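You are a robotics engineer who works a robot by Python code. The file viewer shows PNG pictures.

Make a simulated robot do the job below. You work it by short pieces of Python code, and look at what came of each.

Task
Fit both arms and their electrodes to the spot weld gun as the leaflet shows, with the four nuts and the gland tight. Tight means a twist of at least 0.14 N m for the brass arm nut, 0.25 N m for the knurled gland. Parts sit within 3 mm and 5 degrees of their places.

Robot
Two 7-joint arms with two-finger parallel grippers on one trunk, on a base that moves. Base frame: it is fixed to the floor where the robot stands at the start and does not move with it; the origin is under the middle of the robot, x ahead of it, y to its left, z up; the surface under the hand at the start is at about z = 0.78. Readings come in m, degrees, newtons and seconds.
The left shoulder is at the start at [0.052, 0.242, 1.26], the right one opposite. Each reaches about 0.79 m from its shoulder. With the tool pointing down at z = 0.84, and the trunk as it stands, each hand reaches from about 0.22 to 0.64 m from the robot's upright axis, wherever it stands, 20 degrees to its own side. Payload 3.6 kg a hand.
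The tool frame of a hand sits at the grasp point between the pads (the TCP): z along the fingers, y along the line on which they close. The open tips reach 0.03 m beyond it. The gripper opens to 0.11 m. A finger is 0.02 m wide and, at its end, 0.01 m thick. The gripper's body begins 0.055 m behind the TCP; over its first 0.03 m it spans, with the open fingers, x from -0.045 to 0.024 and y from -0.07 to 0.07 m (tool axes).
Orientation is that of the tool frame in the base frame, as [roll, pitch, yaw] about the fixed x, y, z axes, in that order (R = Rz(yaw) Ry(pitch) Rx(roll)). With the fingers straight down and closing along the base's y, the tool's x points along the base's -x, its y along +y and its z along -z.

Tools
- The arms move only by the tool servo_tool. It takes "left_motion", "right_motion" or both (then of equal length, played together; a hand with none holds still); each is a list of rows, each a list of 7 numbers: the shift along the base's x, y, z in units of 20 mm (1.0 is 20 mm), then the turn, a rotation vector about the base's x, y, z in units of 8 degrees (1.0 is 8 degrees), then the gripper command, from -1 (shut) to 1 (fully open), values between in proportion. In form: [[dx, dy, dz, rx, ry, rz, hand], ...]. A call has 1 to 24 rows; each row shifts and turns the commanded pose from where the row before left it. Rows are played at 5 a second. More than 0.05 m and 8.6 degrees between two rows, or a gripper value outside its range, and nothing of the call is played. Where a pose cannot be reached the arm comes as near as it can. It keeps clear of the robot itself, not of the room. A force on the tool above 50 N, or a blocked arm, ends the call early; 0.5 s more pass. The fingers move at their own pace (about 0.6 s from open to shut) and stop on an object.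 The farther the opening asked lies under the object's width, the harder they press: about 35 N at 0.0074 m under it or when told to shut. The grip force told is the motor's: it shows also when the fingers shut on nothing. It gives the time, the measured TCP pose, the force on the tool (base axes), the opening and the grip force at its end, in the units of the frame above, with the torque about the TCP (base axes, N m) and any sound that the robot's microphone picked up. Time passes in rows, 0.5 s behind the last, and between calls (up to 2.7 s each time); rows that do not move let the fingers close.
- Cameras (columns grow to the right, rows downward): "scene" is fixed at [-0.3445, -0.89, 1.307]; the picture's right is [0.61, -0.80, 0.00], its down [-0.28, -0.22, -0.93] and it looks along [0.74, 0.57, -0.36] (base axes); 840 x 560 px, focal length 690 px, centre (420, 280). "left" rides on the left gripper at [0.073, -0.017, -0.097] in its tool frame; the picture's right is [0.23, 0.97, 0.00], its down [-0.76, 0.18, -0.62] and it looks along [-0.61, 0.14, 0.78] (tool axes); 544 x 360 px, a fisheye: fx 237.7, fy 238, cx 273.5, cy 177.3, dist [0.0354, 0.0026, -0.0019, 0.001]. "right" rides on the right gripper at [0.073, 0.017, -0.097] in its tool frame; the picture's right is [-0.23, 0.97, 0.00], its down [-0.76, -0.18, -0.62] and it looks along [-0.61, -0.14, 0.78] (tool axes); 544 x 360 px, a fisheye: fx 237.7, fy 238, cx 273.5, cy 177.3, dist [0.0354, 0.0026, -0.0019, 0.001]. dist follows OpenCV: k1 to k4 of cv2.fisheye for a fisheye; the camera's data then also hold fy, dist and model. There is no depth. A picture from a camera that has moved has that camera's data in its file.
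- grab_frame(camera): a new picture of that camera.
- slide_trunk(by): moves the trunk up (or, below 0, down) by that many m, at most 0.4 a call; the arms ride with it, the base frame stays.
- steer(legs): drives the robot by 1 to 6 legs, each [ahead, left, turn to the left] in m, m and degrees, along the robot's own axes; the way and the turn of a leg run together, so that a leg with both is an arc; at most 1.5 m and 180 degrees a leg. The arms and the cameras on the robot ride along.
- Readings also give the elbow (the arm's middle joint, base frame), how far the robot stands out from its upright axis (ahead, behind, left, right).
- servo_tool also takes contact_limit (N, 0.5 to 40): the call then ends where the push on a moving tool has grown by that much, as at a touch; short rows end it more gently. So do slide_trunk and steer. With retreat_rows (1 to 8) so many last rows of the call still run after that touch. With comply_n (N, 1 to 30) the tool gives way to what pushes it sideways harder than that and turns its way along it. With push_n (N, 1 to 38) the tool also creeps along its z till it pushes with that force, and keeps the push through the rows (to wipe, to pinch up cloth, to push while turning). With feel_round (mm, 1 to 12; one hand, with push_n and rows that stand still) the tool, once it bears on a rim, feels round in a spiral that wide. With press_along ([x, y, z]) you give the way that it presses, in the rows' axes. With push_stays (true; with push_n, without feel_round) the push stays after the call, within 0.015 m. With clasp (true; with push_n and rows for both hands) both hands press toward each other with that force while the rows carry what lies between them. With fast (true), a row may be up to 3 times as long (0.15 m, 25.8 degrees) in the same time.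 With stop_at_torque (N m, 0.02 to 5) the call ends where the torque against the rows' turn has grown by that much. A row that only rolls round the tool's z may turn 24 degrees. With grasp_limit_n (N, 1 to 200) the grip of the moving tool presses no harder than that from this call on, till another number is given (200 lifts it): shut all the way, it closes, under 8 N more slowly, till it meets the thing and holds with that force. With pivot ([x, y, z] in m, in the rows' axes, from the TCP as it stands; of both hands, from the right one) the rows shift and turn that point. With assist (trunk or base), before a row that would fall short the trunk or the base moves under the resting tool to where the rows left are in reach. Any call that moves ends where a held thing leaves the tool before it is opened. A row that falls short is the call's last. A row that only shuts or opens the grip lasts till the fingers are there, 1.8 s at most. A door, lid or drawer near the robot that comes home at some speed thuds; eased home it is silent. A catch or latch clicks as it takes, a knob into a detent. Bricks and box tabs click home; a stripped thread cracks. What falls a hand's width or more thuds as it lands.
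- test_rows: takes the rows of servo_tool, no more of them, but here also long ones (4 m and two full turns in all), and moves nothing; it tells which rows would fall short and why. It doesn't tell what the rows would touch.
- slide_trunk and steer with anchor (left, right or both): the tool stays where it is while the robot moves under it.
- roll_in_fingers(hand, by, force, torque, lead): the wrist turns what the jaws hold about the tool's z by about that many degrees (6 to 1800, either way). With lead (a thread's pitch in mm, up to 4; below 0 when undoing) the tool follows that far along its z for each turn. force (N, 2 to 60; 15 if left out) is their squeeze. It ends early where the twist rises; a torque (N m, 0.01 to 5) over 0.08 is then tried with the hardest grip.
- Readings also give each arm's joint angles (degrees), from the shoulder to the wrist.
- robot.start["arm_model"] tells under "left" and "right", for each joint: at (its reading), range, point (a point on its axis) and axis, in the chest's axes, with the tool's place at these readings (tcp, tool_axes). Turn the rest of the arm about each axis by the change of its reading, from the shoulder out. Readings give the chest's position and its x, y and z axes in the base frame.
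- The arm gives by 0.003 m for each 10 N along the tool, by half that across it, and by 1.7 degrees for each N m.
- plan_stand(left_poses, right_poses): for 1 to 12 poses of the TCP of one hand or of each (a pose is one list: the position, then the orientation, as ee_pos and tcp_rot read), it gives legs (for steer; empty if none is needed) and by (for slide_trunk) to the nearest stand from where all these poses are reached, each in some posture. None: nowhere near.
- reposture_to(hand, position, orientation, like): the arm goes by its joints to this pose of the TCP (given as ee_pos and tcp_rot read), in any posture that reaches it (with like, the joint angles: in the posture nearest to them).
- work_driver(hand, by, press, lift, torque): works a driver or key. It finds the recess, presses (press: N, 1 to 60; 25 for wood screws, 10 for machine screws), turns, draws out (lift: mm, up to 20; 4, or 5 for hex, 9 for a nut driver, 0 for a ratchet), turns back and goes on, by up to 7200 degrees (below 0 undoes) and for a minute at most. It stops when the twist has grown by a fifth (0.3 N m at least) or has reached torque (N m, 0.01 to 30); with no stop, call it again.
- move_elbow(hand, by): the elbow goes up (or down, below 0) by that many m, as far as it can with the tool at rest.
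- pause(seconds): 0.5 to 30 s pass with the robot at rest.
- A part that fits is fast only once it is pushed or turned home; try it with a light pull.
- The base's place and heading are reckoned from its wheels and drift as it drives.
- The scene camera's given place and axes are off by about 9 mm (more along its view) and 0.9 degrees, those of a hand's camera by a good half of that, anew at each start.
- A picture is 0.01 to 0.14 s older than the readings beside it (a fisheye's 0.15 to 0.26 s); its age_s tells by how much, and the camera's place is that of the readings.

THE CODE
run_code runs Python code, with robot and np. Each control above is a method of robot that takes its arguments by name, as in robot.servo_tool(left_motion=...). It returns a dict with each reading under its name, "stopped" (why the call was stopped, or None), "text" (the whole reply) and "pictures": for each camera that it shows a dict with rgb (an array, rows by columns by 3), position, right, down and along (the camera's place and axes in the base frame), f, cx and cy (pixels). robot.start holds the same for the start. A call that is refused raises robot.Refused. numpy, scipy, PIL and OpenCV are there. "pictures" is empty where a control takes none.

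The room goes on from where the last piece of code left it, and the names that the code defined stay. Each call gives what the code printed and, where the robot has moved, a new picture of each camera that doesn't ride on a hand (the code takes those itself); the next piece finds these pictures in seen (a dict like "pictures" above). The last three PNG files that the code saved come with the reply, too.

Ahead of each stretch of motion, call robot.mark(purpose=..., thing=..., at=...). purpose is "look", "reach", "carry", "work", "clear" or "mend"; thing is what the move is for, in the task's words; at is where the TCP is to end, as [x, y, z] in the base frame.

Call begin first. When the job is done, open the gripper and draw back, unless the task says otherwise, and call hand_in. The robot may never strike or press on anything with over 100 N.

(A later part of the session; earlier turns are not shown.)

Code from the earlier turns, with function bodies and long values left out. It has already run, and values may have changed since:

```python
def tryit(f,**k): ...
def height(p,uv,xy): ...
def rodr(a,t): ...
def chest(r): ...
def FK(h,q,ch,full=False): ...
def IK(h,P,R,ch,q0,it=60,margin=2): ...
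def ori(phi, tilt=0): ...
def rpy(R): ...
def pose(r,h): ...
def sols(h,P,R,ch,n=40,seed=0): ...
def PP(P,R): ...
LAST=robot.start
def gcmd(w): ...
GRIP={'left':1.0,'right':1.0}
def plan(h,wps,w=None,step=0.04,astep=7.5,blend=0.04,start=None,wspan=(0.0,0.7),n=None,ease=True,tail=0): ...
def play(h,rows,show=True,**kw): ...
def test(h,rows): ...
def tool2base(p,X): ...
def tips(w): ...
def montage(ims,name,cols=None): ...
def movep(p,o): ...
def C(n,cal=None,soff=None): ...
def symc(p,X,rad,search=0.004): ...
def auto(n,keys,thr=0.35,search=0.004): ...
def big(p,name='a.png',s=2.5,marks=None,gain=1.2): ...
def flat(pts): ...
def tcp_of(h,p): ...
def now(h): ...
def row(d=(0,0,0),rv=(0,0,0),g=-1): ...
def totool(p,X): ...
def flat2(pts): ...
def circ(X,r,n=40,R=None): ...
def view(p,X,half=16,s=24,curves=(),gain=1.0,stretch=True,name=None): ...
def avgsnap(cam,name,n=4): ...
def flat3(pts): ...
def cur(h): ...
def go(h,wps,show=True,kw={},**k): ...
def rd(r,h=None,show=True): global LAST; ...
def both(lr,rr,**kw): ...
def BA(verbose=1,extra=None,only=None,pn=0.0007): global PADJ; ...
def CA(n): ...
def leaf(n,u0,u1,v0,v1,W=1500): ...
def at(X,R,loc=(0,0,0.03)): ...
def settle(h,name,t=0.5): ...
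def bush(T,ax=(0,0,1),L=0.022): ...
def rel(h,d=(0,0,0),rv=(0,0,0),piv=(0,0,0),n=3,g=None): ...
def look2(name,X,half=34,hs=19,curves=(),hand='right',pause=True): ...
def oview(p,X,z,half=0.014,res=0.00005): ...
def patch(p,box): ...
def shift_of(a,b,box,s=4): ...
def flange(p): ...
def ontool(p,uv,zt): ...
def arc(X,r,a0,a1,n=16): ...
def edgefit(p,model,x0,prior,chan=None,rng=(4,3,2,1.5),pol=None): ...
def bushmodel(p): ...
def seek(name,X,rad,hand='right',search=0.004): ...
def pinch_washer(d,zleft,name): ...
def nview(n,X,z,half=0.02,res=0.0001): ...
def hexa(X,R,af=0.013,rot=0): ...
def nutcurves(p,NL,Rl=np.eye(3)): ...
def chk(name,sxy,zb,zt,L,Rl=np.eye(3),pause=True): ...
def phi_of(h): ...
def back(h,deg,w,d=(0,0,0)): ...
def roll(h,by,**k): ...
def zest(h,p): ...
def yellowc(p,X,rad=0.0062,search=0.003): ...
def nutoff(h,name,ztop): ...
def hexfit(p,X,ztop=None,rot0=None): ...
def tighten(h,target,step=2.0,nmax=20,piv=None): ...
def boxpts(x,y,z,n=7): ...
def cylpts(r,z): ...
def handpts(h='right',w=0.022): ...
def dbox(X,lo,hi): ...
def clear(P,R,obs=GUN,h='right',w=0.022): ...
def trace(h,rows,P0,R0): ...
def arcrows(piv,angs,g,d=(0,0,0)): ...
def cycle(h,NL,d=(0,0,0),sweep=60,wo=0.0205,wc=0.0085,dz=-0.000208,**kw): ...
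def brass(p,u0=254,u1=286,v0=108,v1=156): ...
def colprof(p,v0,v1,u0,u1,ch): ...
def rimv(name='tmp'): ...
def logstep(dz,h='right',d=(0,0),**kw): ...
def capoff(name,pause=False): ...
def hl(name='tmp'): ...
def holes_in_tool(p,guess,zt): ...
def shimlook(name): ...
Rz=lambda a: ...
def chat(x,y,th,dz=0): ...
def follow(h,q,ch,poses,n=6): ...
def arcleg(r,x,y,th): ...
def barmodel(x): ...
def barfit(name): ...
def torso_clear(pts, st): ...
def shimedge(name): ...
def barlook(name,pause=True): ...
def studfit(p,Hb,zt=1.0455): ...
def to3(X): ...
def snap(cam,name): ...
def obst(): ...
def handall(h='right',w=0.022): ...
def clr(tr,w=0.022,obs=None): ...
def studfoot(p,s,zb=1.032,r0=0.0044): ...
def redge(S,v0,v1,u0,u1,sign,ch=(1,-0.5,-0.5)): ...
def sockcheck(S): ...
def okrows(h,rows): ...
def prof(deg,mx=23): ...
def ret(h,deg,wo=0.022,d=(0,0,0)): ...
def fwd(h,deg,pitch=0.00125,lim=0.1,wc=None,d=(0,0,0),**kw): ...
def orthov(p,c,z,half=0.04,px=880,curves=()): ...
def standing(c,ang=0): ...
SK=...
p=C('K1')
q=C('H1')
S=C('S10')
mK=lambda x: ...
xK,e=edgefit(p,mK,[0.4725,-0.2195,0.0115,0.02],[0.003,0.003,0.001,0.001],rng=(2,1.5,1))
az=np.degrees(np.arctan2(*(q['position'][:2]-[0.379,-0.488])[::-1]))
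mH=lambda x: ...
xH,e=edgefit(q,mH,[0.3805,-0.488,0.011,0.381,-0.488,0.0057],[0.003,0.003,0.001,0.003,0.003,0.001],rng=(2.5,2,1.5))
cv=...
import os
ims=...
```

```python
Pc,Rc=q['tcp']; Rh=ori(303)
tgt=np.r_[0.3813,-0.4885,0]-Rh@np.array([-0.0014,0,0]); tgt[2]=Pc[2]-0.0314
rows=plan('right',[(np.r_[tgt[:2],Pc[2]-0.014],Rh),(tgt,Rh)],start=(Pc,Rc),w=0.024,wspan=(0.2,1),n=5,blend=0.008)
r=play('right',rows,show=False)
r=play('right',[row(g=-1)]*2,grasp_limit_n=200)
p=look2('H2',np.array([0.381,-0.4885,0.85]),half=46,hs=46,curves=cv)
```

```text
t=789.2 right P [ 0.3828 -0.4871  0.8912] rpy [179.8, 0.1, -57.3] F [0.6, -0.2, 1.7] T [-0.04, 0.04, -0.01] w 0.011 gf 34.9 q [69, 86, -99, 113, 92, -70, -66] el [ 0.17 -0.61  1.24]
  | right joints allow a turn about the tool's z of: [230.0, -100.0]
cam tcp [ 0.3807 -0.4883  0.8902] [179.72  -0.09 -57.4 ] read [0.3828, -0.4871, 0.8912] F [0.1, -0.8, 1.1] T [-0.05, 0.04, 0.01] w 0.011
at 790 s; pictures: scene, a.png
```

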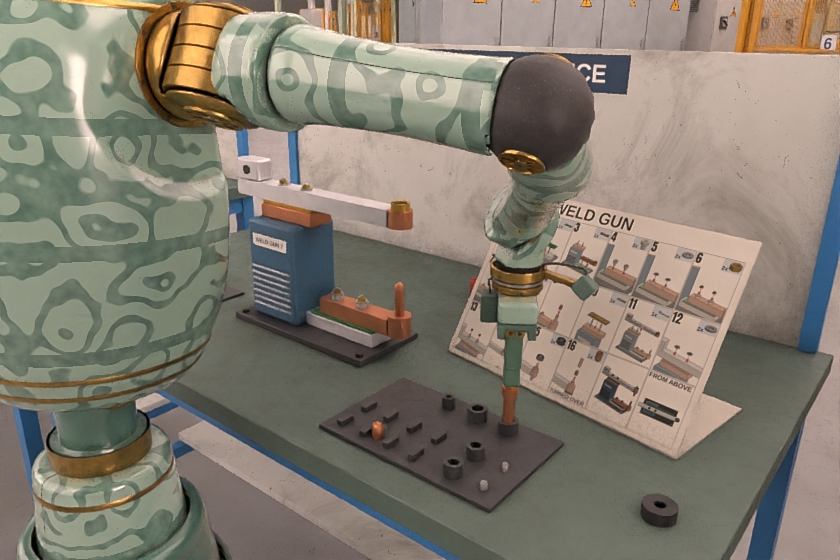

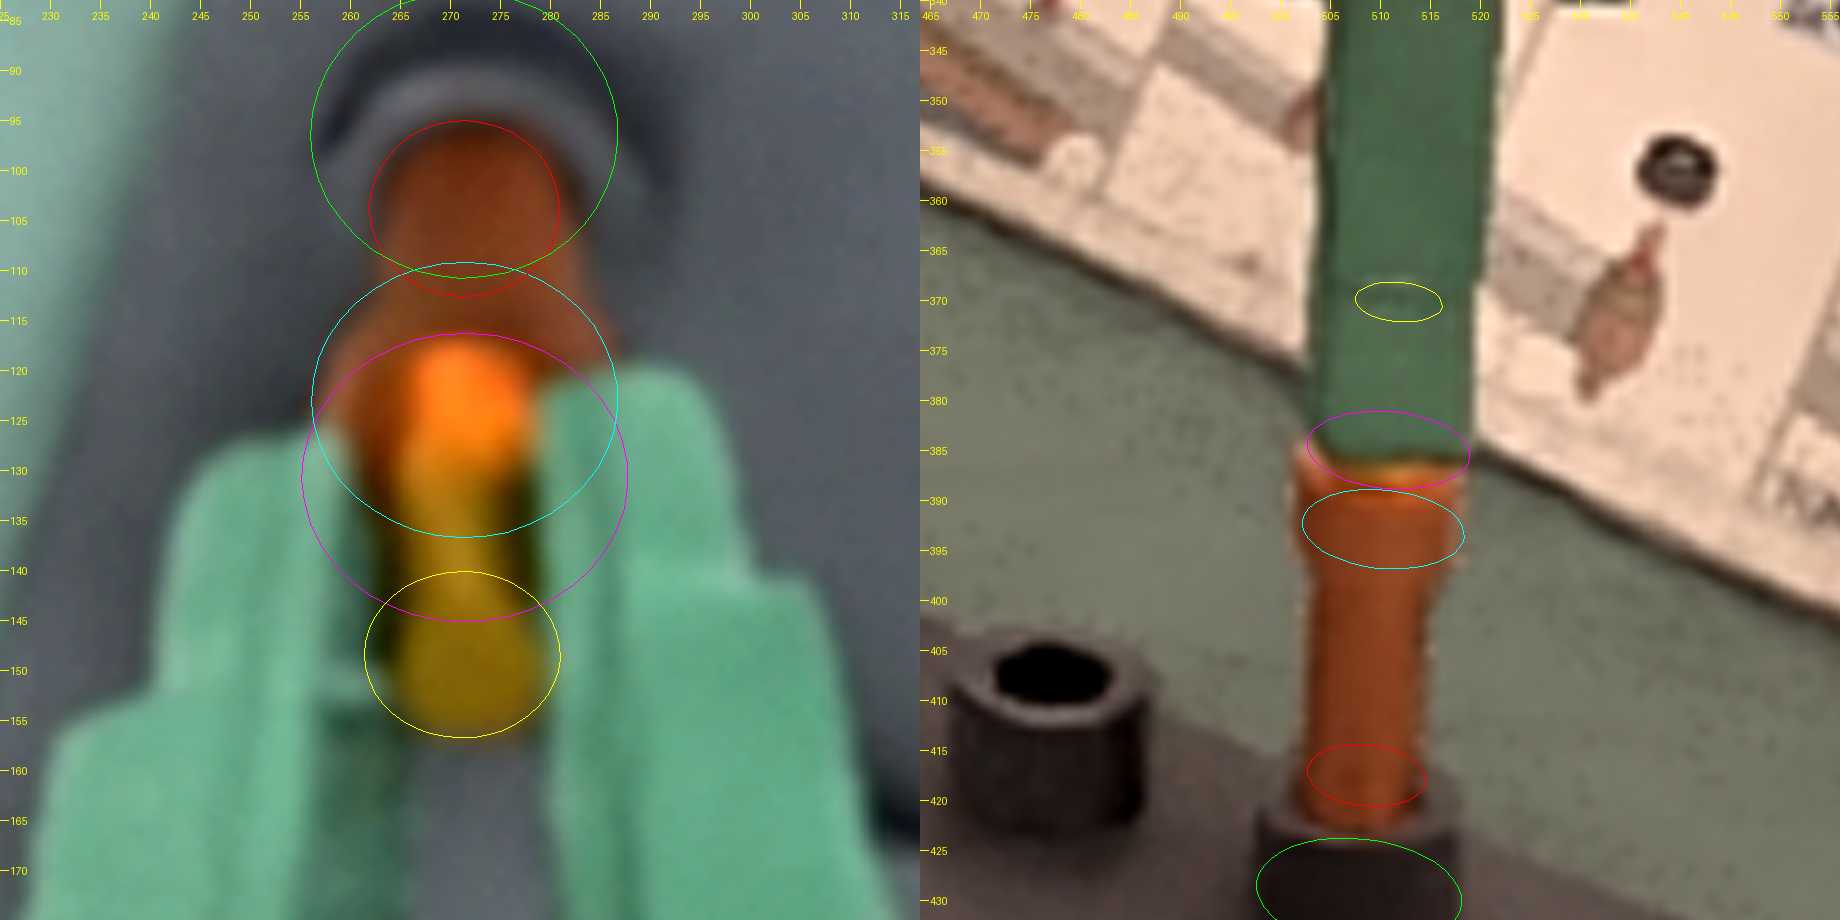

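```python
p=C('H2'); HL=totool(p,np.array([0.3811,-0.4887,0.853])); print(HL)
HB=HL+[0,0,0.0685]
SK=np.array([0.4731,-0.2197,1.045])
P0,R0=cur('right'); Rh=ori(303)
Ph=at(SK+[0,0,0.012],Rh,HB)+[0.0005,0.0003,0.0006]
rows=plan('right',[(P0+[0,0,0.06],R0),(np.array([0.42,-0.38,1.10]),Rh),(np.array([0.45,-0.285,1.185]),Rh),(Ph+[0,0,0.02],Rh),(Ph,Rh)],start=(P0,R0),blend=0.04)
tr=trace('right',rows,P0,R0); print(len(rows),okrows('right',rows)); print(Ph)
for P,R in tr: B=P+R@HB; print(B.round(3), round(float(np.hypot(*(B-SK)[:2])),3))
```

```text
[ 0.00051194 -0.0003352   0.03720694]
TEST 14 every row is in reach
14 True
[ 0.47304006 -0.21915322  1.16330694]
[ 0.382 -0.488  0.785] 0.284
[ 0.382 -0.488  0.798] 0.284
[ 0.382 -0.488  0.825] 0.283
[ 0.386 -0.476  0.86 ] 0.271
[ 0.394 -0.455  0.891] 0.249
[ 0.402 -0.433  0.921] 0.225
[ 0.409 -0.412  0.951] 0.202
[ 0.417 -0.389  0.98 ] 0.179
[ 0.425 -0.365  1.008] 0.152
[ 0.434 -0.337  1.033] 0.124
[ 0.443 -0.31   1.057] 0.095
[ 0.453 -0.279  1.075] 0.062
[ 0.465 -0.243  1.078] 0.025
[ 0.473 -0.22   1.071] 0.0
[ 0.474 -0.219  1.058] 0.001
at 790 s; pictures: scene
```

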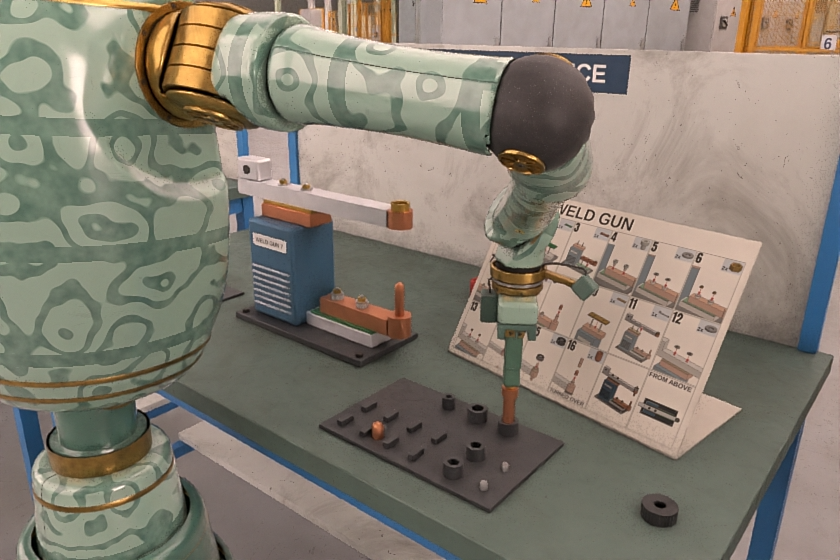

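```python
robot.mark(purpose='carry',thing='upper electrode holder',at=[float(x) for x in Ph])
r=play('right',rows)
p=settle('right','H3')
def holdc(p):
    R=p['tcp'][1]; return [circ(tool2base(p,HL),0.011,R=R),circ(tool2base(p,HL+[0,0,0.05]),0.008,R=R),circ(tool2base(p,HB),0.006,R=R)]
look2('H3',SK+[0,0,0.02],half=40,hs=38,curves=[circ(SK,0.0115),circ(SK-[0,0,0.013],0.0197)]+holdc(p),pause=False)
```

```text
t=792.9 right P [ 0.4726 -0.2176  1.165 ] rpy [-179.6, -0.2, -56.9] F [-1.7, 0.1, -0.8] T [0.03, -0.03, 0.01] w 0.011 gf 35.0 q [107, 44, -87, 110, 143, -121, -10] el [ 0.36 -0.48  1.31]
  | right joints allow a turn about the tool's z of: [220.0, -190.0]
cam tcp [ 0.4727 -0.2184  1.1634] [-179.61   -0.23  -56.93] read [0.4728, -0.2176, 1.1652] F [0.3, 0.4, -1.1] T [-0.02, -0.02, 0.02] w 0.011
at 793 s; pictures: scene, a.png
```

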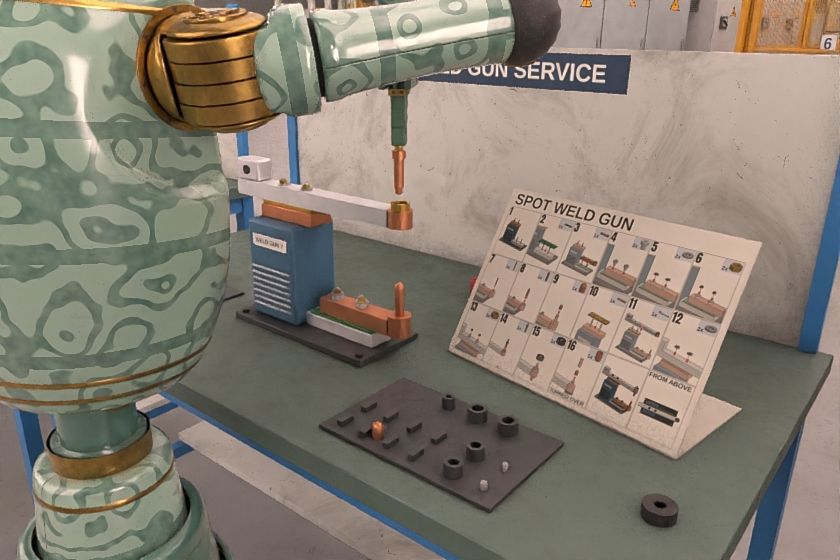

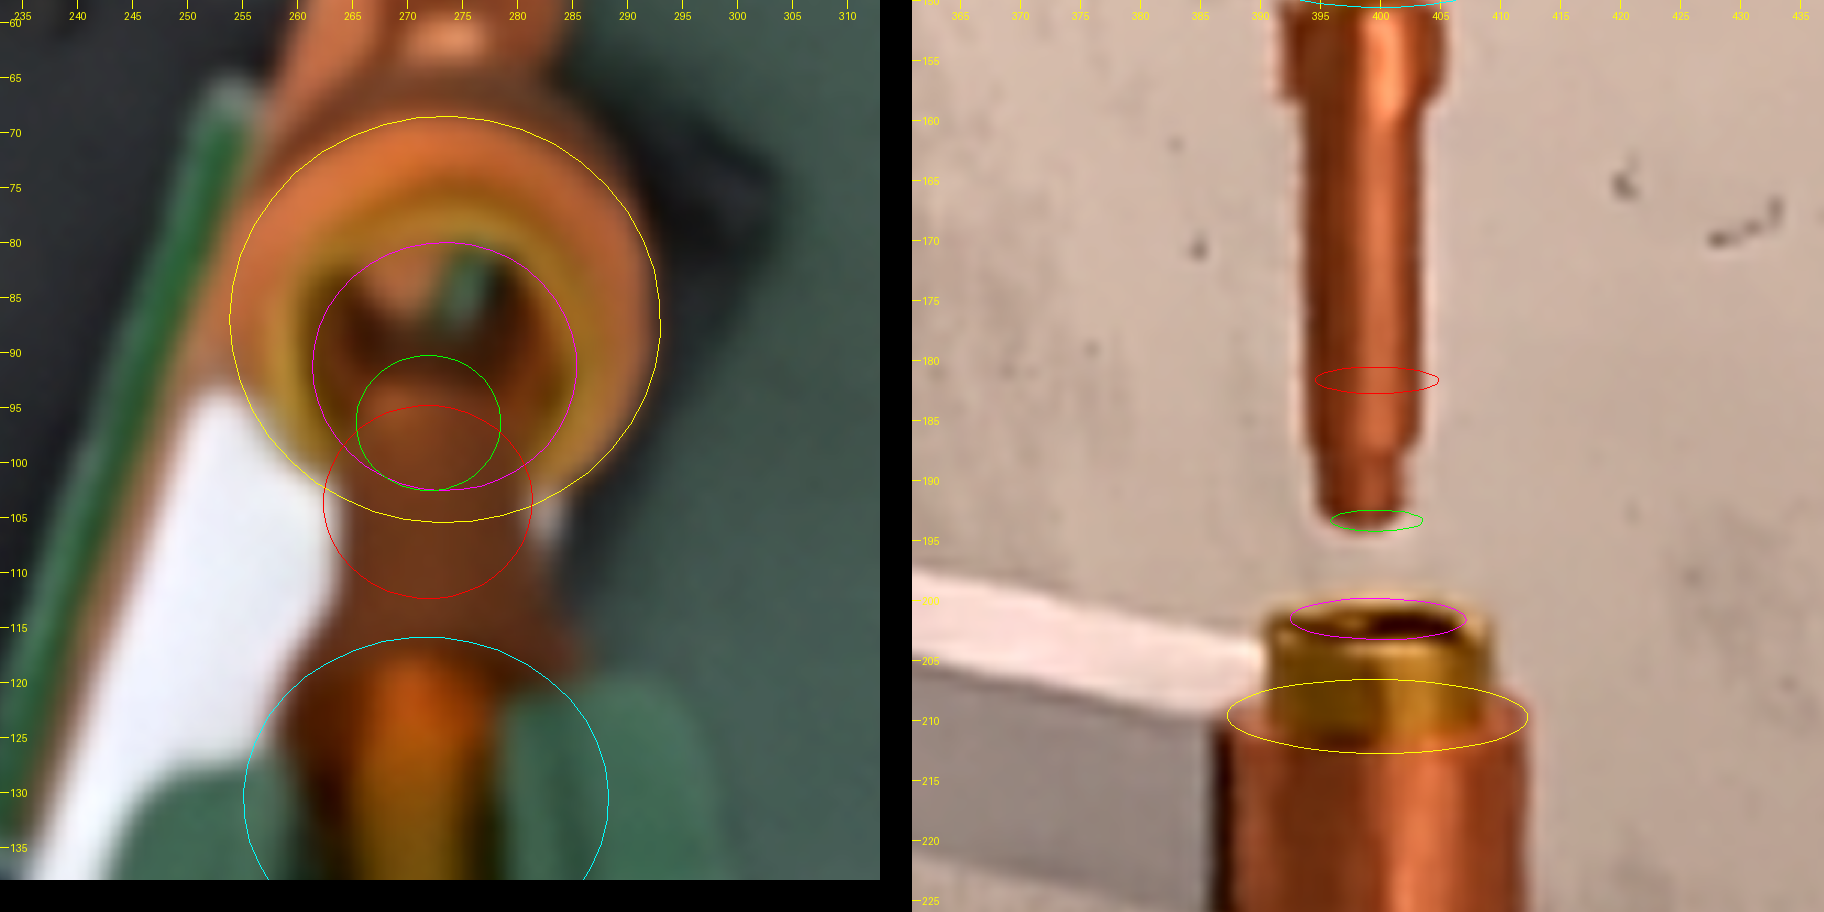

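```python
rows=[row((0.0005,-0.0007,-0.006),g=-1),row((0.0004,-0.0005,-0.011),g=-1),row((0,0,-0.008),g=-1),row((0,0,-0.004),g=-1)]
r=play('right',rows)
p=settle('right','H4')
look2('H4',SK+[0,0,0.01],half=40,hs=38,curves=[circ(SK,0.0115),circ(SK-[0,0,0.013],0.0197)]+holdc(p),pause=False)
```

```text
t=794.8 right P [ 0.4762 -0.221   1.1353] rpy [-179.6, -0.2, -56.9] F [0.3, 0.1, -1.0] T [0.01, -0.02, -0.02] w 0.011 gf 34.6 q [103, 45, -87, 111, 138, -118, -11] el [ 0.36 -0.48  1.29]
  | right joints allow a turn about the tool's z of: [220.0, -190.0]
cam tcp [ 0.4738 -0.2215  1.1341] [-179.6    -0.28  -56.98] read [0.4763, -0.2211, 1.1354] F [-0.2, -0.2, -2.0] T [0.01, -0.01, -0.02] w 0.011
at 795 s; pictures: scene, a.png
```

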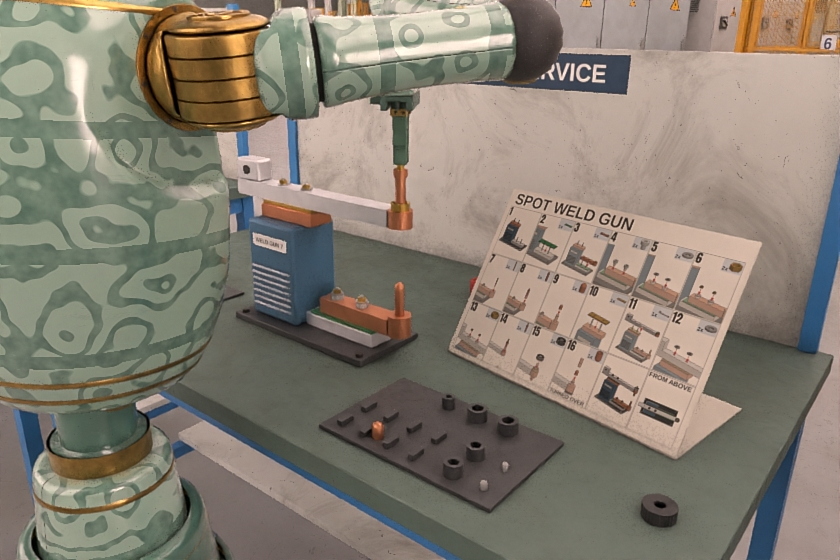

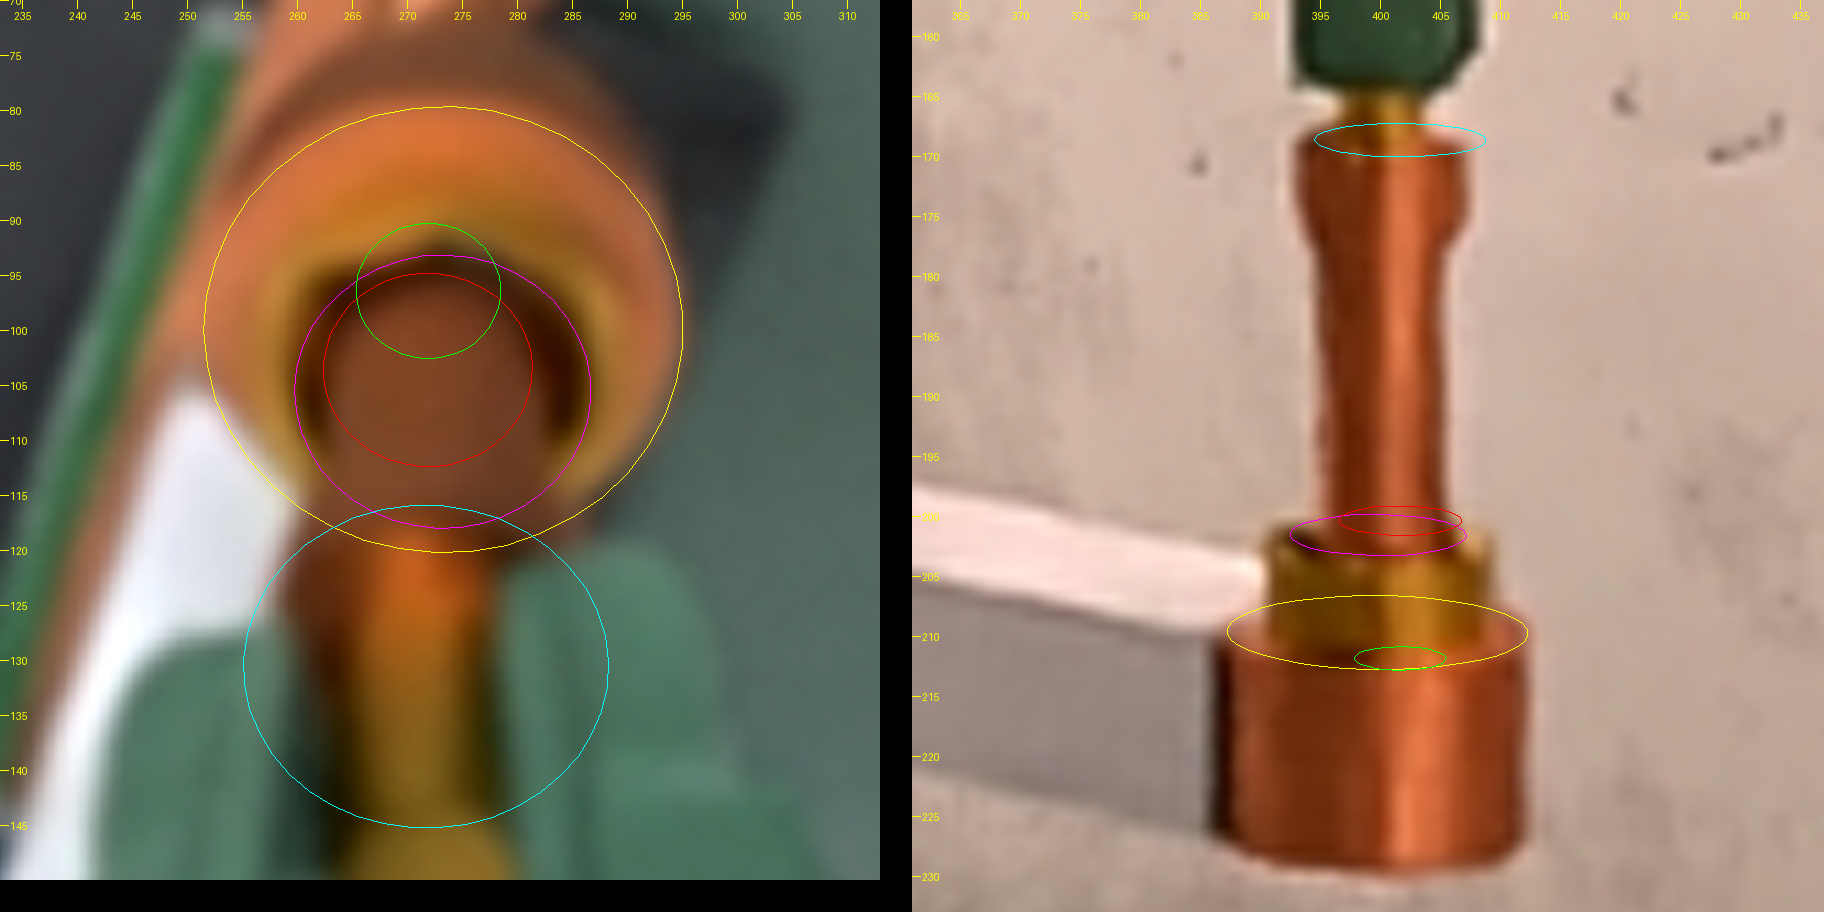

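```python
robot.mark(purpose='carry',thing='upper electrode holder',at=[0.4745,-0.2203,1.082])
rows=[row((-0.0005,0.0003,-0.002),g=-1)]+[row((0,0,-0.004),g=-1)]*14
r=play('right',rows,contact_limit=5)
p=settle('right','H5')
look2('H5',SK+[0,0,-0.01],half=40,hs=46,curves=[circ(SK,0.0115),circ(SK-[0,0,0.013],0.0197)]+holdc(p),pause=False)
```

```text
t=796.7 right P [ 0.4754 -0.2186  1.1281] rpy [-179.7, -0.2, -56.9] F [-0.7, -0.8, 0.4] T [-0.01, 0.02, -0.03] w 0.011 gf 35.0 q [101, 44, -87, 111, 136, -117, -11] el [ 0.36 -0.48  1.29]
  | right joints allow a turn about the tool's z of: [220.0, -190.0]
  | stopped in row 4 (right hand): the force on the tool changed by as much as was asked; the commanded pose now lies on the row's line, as far along as the tool got
cam tcp [ 0.4738 -0.2191  1.1272] [-179.69   -0.23  -56.96] read [0.4754, -0.2186, 1.1281] F [-0.9, 0.3, -0.5] T [0.02, 0.08, 0.0] w 0.011
at 797 s; pictures: scene, a.png
```

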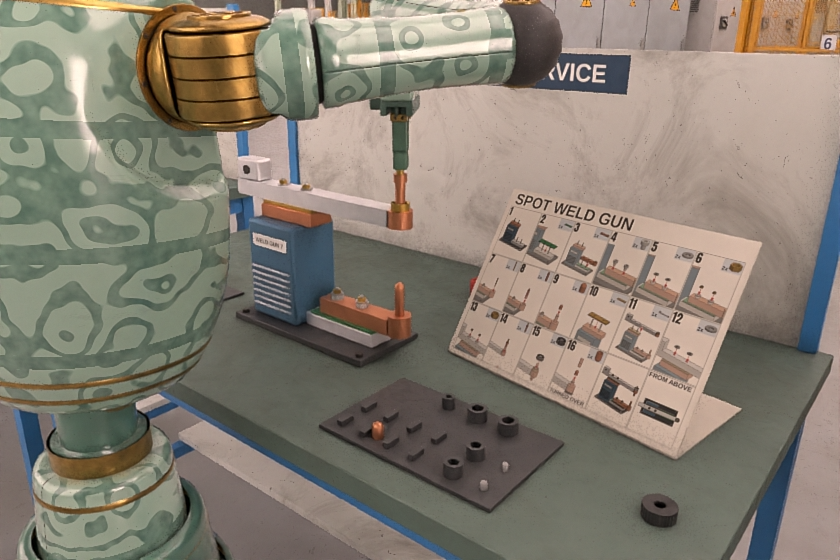

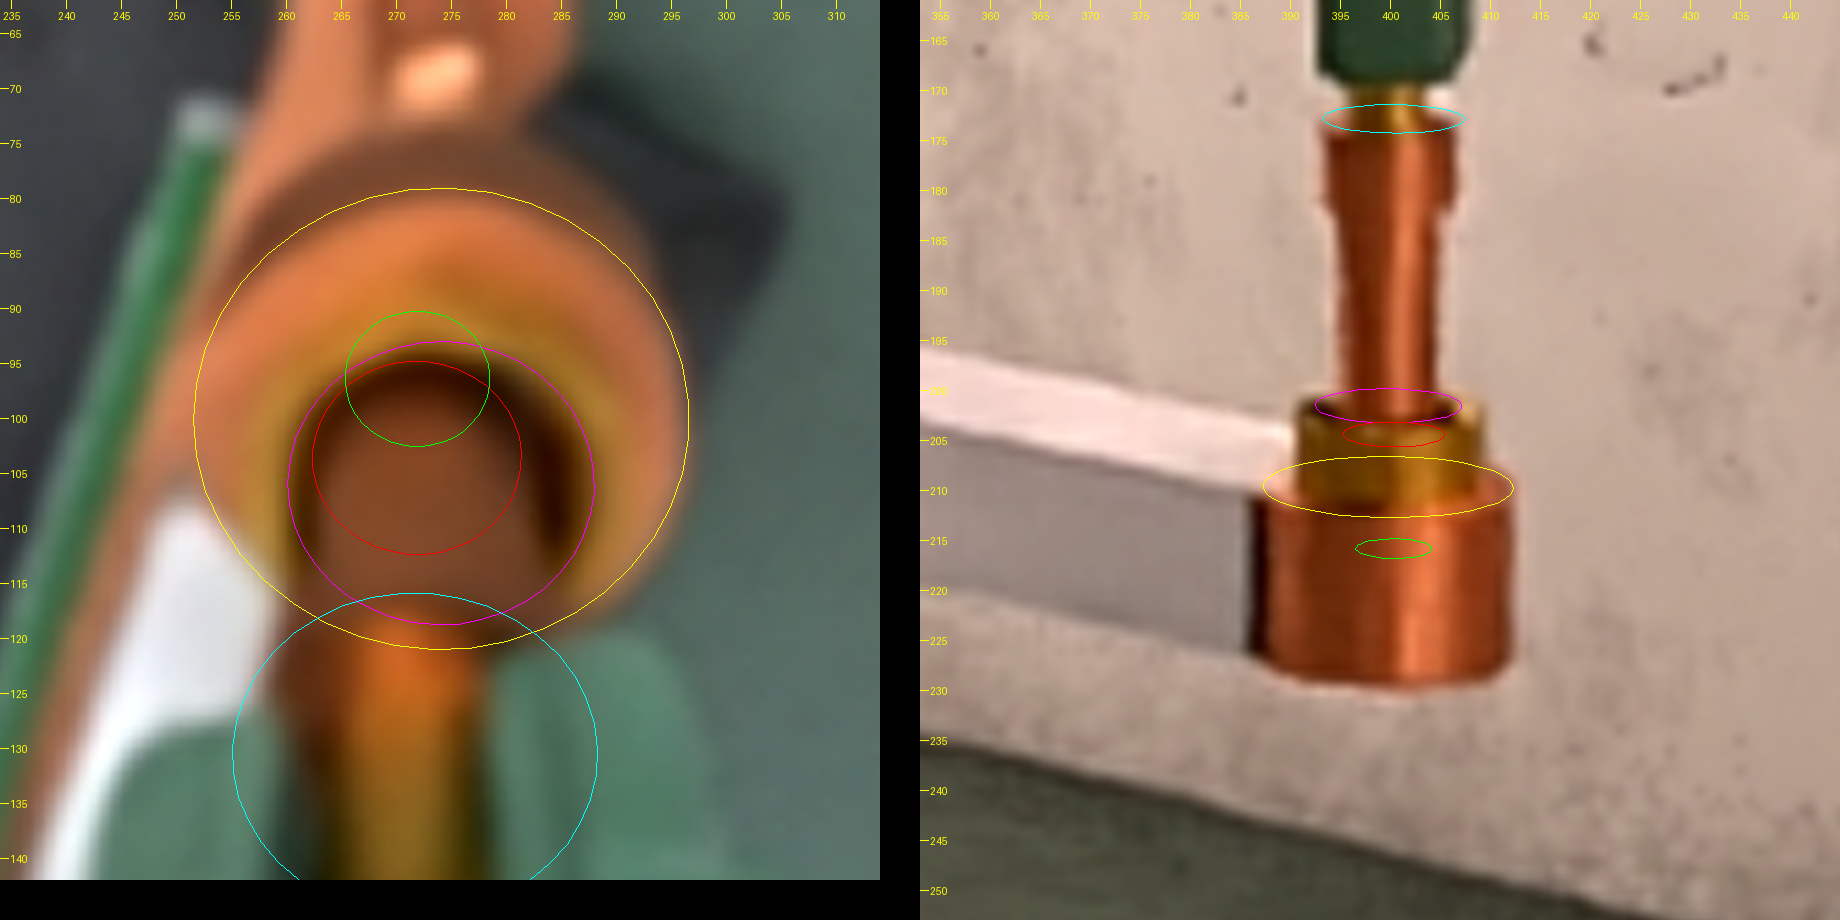

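```python
rows=[row((-0.0009,-0.0005,0.0005),g=-1),row((0,0,-0.002),g=-1)]+[row((0,0,-0.004),g=-1)]*12
r=play('right',rows,contact_limit=5)
p=settle('right','H6')
look2('H6',SK+[0,0,-0.01],half=40,hs=46,curves=[circ(SK,0.0115),circ(SK-[0,0,0.013],0.0197)]+holdc(p),pause=False)
```

```text
t=800.7 right P [ 0.4737 -0.2206  1.0851] rpy [-179.6, -0.1, -57.0] F [-0.4, 0.6, -0.9] T [0.07, -0.02, -0.01] w 0.011 gf 34.3 q [95, 45, -87, 113, 128, -113, -13] el [ 0.36 -0.49  1.26]
  | right joints allow a turn about the tool's z of: [220.0, -190.0]
  | stopped in row 14 (right hand): the force on the tool changed by as much as was asked; the commanded pose now lies on the row's line, as far along as the tool got
cam tcp [ 0.4731 -0.221   1.0834] [-179.64   -0.08  -56.94] read [0.4736, -0.2207, 1.0851] F [0.2, 0.9, -1.0] T [0.0, 0.02, 0.0] w 0.011
at 801 s; pictures: scene, a.png
```

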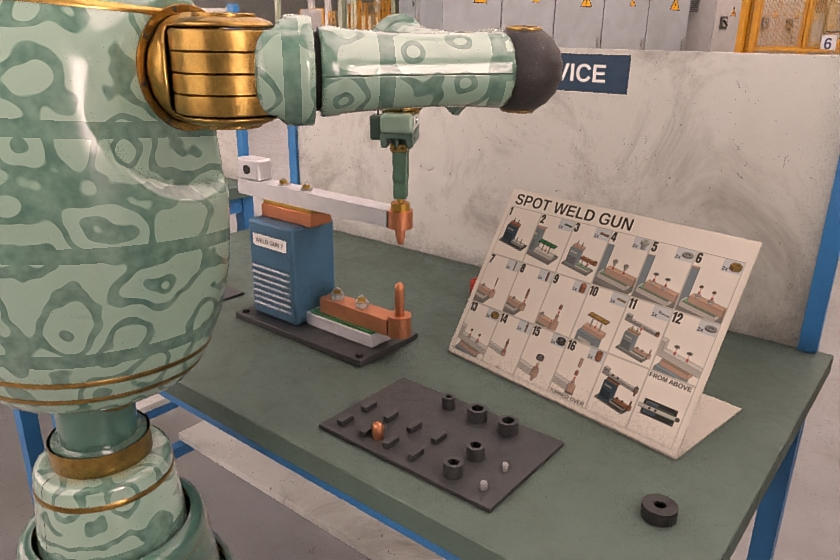

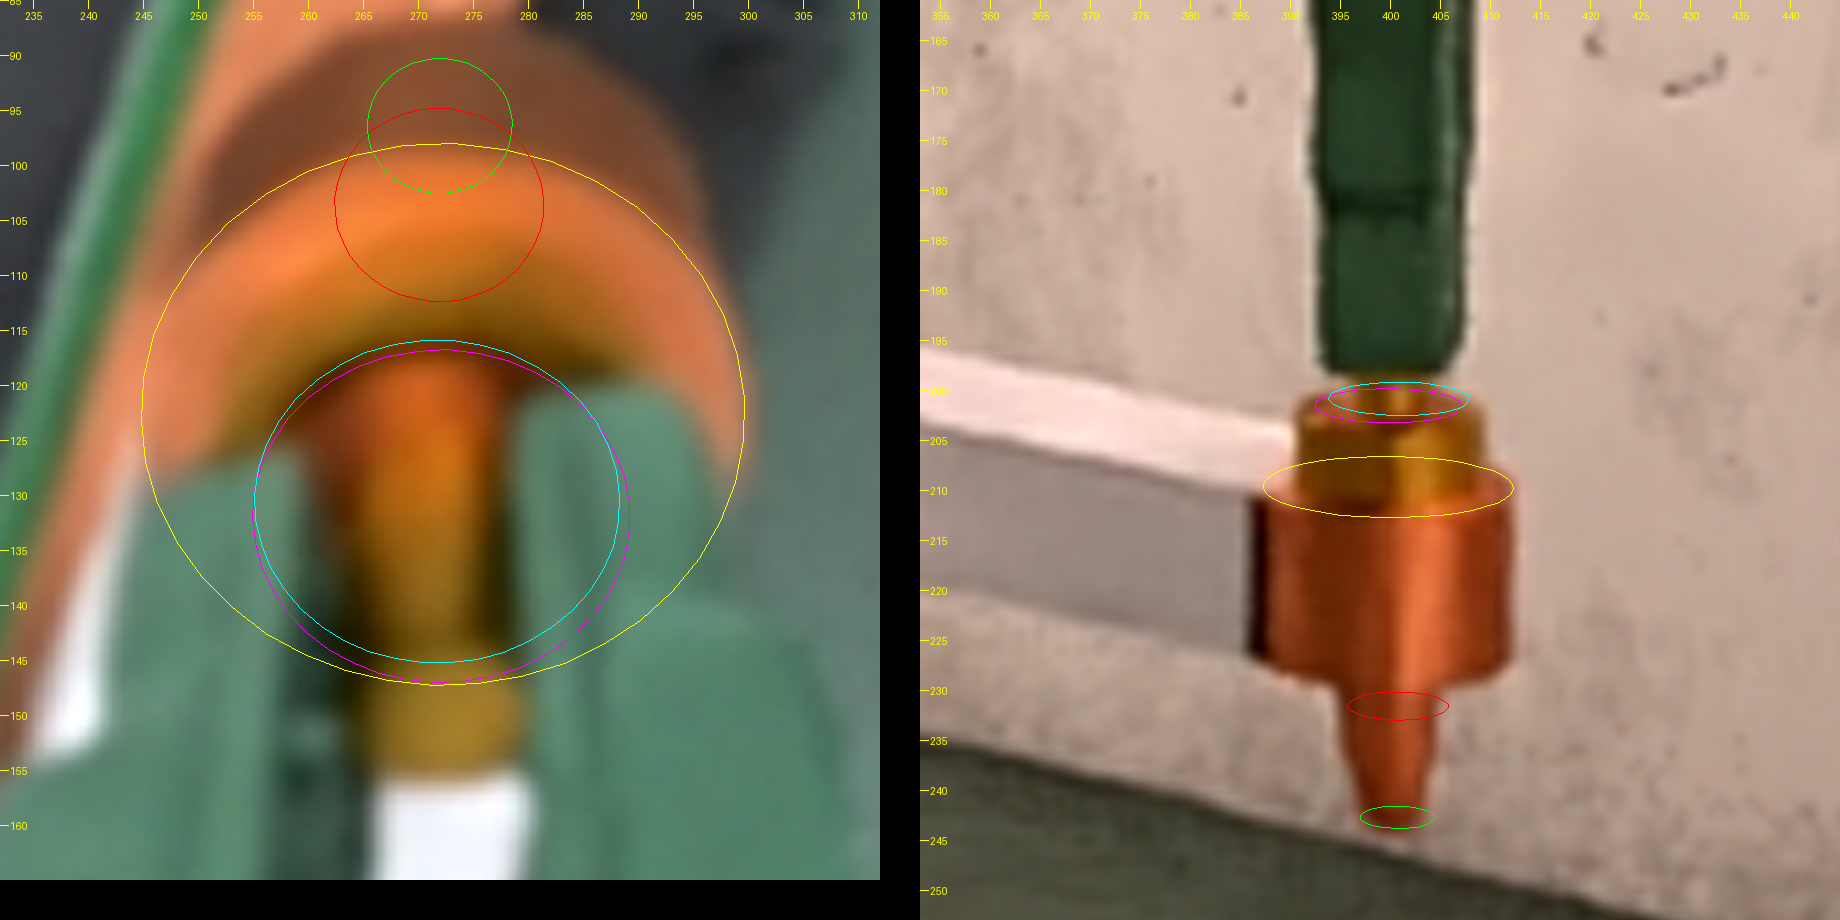

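```python
robot.mark(purpose='work',thing='upper electrode holder',at=[0.4737,-0.2206,1.083])
for i in range(7):
    r=logstep(-0.0011); print()
    if r['right_force'][2]>9: break
p=look2('H7',SK+[0,0,-0.01],half=40,hs=30,curves=[circ(SK,0.0115),circ(SK-[0,0,0.013],0.0197)],pause=False)
```

```text
dz -1.1 z 1.085 F [0.6, 1.8, 1.2] [] 
dz -1.1 z 1.085 F [1.3, 1.8, 6.8] [] 
dz -1.1 z 1.0849 F [1.5, 0.0, 8.2] [] 
dz -1.1 z 1.0849 F [2.6, 1.9, 11.0] [] 
cam tcp [ 0.473  -0.2206  1.0834] [-179.32   -0.25  -56.95] read [0.4733, -0.2208, 1.0849] F [2.6, 1.9, 11.0] T [0.09, -0.02, 0.0] w 0.011
at 802 s; pictures: scene, a.png
```

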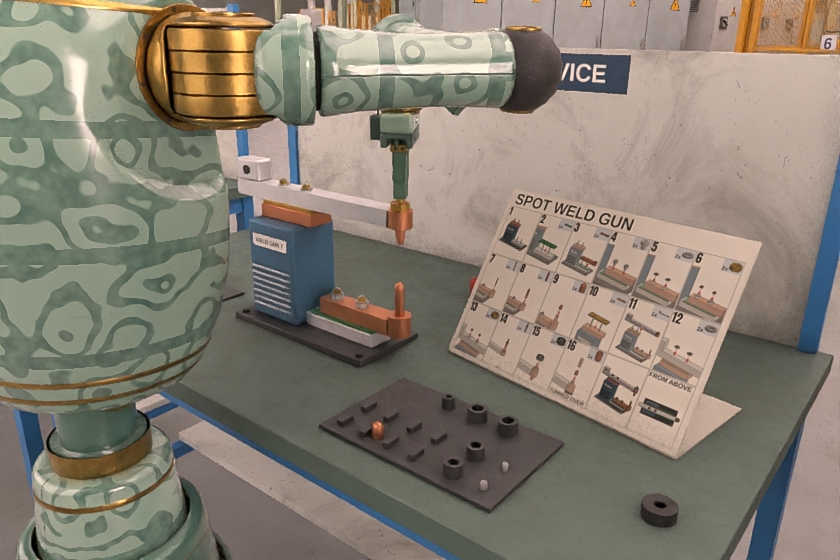

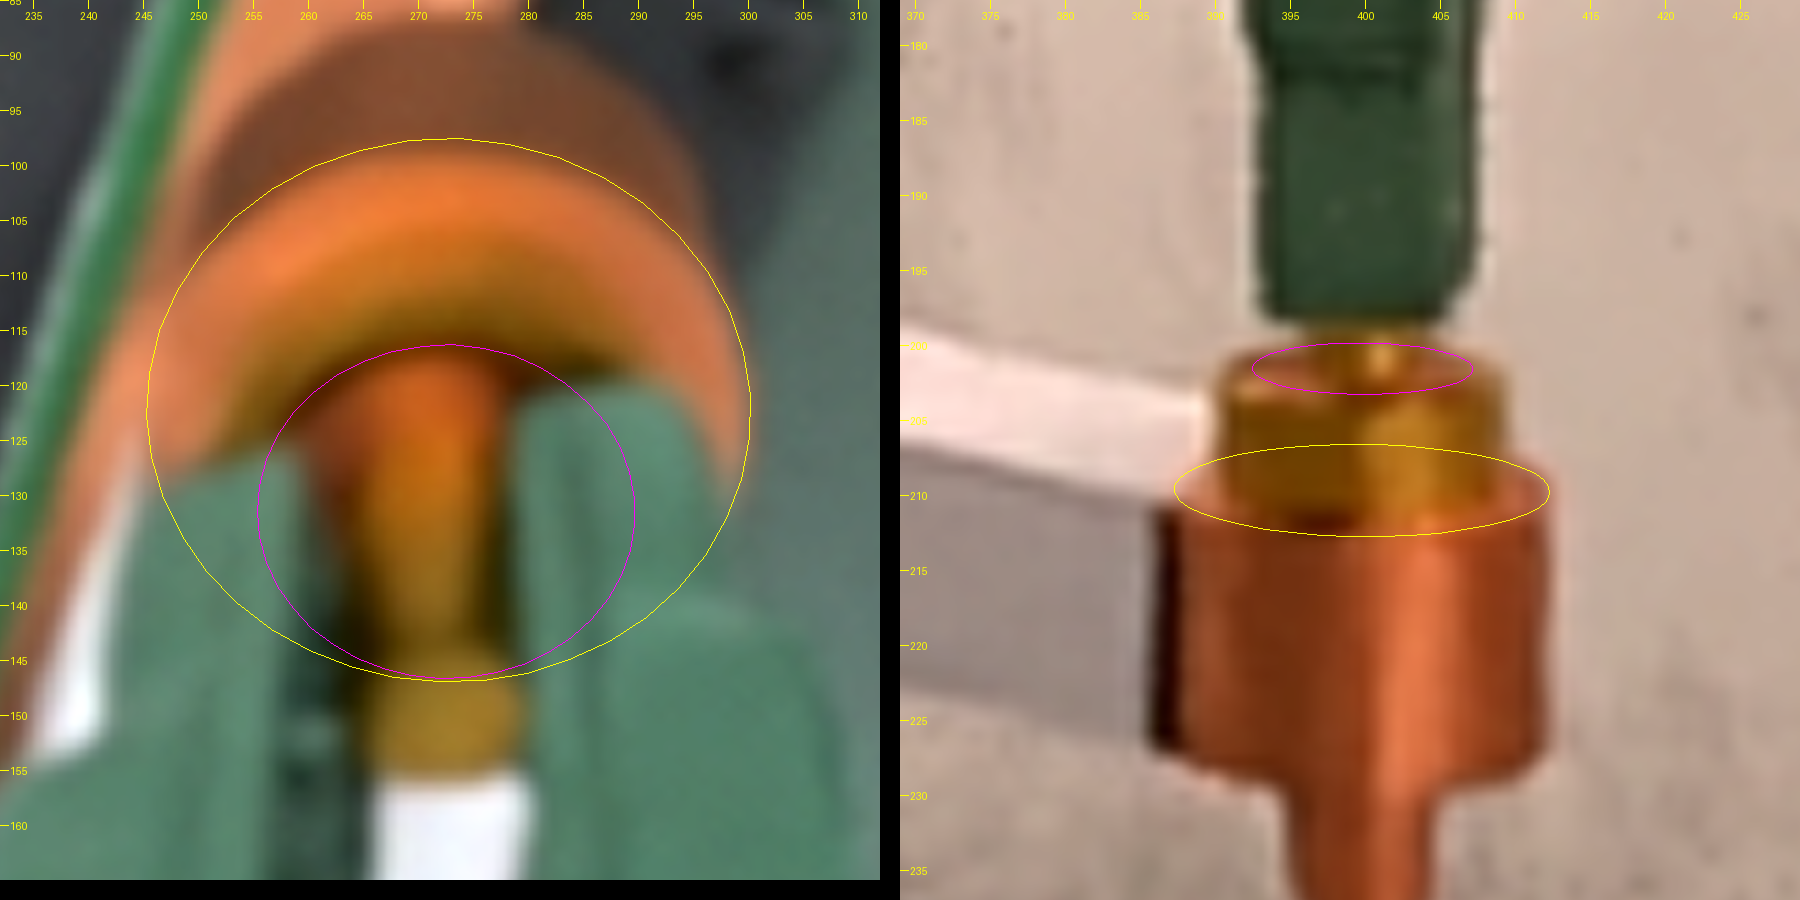

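```python
S=C('S8'); G=to3(np.array([0.354,-0.7075,0.793])); print(G)
view(S,G,half=30,s=14,curves=[circ(G,0.019),circ(G,0.007),circ(np.r_[G[:2],0.78],0.019)],name='a.png')
P0,R0=cur('right'); P0=P0-[0,0,0.004]
Gh=np.r_[G[:2],0.848]; Rg=ori(275)
pre=[row((0,0,0.003),g=gcmd(0.028)),row(g=gcmd(0.028))]
P1=P0+[0,0,0.003]
GRIP['right']=gcmd(0.028)
rows=plan('right',[(P1+[0,0,0.04],R0),(np.array([0.43,-0.36,1.10]),ori(295)),(Gh+[0,0.02,0.07],Rg),(Gh,Rg)],start=(P1,R0),w=0.062,wspan=(0.25,0.7),blend=0.05)
GRIP['right']=-1
tr=trace('right',rows,P1,R0); print(len(rows),okrows('right',pre+rows)); print(clr(tr,w=0.04)); print([np.round(t[0],3).tolist() for t in tr])
```

```text
[ 0.34508364 -0.71048335  0.793     ]
TEST 20 every row is in reach
18 True
[-0.003, 0.011, 0.031, 0.032, 0.056, 0.09, 0.124, 0.152, 0.178, 0.207, 0.237, 0.269, 0.303, 0.338, 0.372, 0.404, 0.423, 0.431, 0.434]
[[0.473, -0.221, 1.083], [0.473, -0.221, 1.097], [0.469, -0.233, 1.117], [0.458, -0.27, 1.115], [0.446, -0.307, 1.109], [0.435, -0.344, 1.101], [0.425, -0.379, 1.088], [0.416, -0.413, 1.071], [0.408, -0.447, 1.052], [0.399, -0.48, 1.034], [0.391, -0.513, 1.016], [0.382, -0.547, 0.997], [0.373, -0.58, 0.979], [0.365, -0.614, 0.96], [0.356, -0.647, 0.942], [0.349, -0.678, 0.92], [0.345, -0.699, 0.887], [0.345, -0.707, 0.861], [0.345, -0.71, 0.848]]
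at 802 s; pictures: scene, a.png
```

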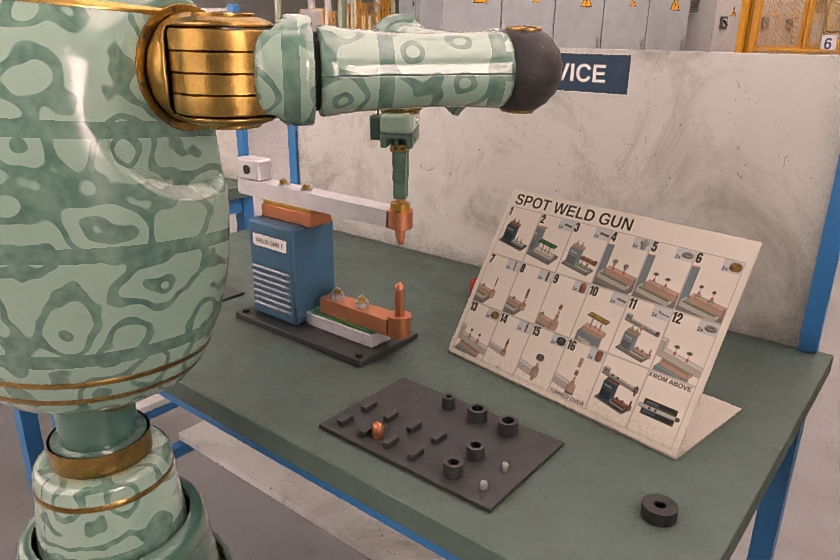

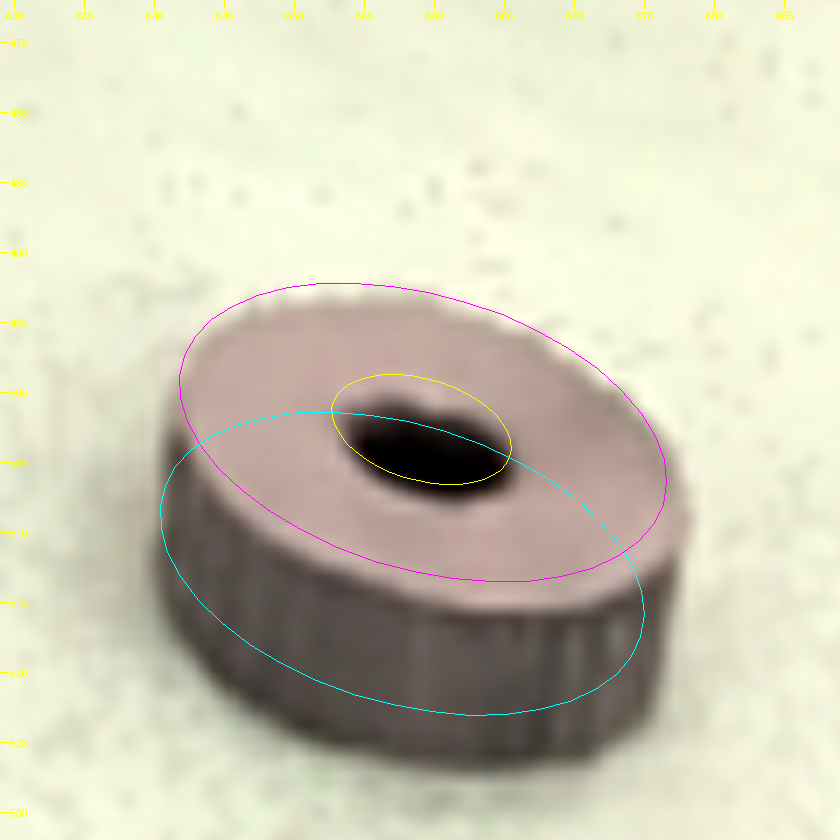

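```python
robot.mark(purpose='clear',thing='upper electrode holder',at=[0.473,-0.221,1.117])
r=play('right',pre+rows[:2],show=False)
robot.mark(purpose='reach',thing='knurled gland',at=[0.345,-0.7105,0.813])
r=play('right',rows[2:])
p=settle('right','G1')
G=np.array([0.344,-0.712,0.796])
mG=lambda x:[arc(np.r_[x[:2],0.796],x[2],0,360),circ(np.r_[x[:2],0.796],x[3])]
look2('G1',G,half=44,hs=30,curves=mG([0.344,-0.712,0.02,0.0065])+[circ(np.r_[G[:2],0.78],0.02)],pause=False)
```

```text
t=807.5 right P [ 0.3443 -0.709   0.848 ] rpy [179.4, 0.0, -84.9] F [-0.8, 0.3, -0.7] T [-0.03, 0.02, 0.0] w 0.0619 gf 0.1 q [70, 89, -112, 73, 121, -54, -99] el [ 0.15 -0.62  1.23]
  | right joints allow a turn about the tool's z of: [270.0, -70.0]
cam tcp [ 0.3453 -0.7099  0.8471] [179.51  -0.14 -84.89] read [0.3445, -0.7088, 0.8481] F [-0.7, 0.3, 0.6] T [0.02, 0.02, -0.02] w 0.0619
at 808 s; pictures: scene, a.png
```

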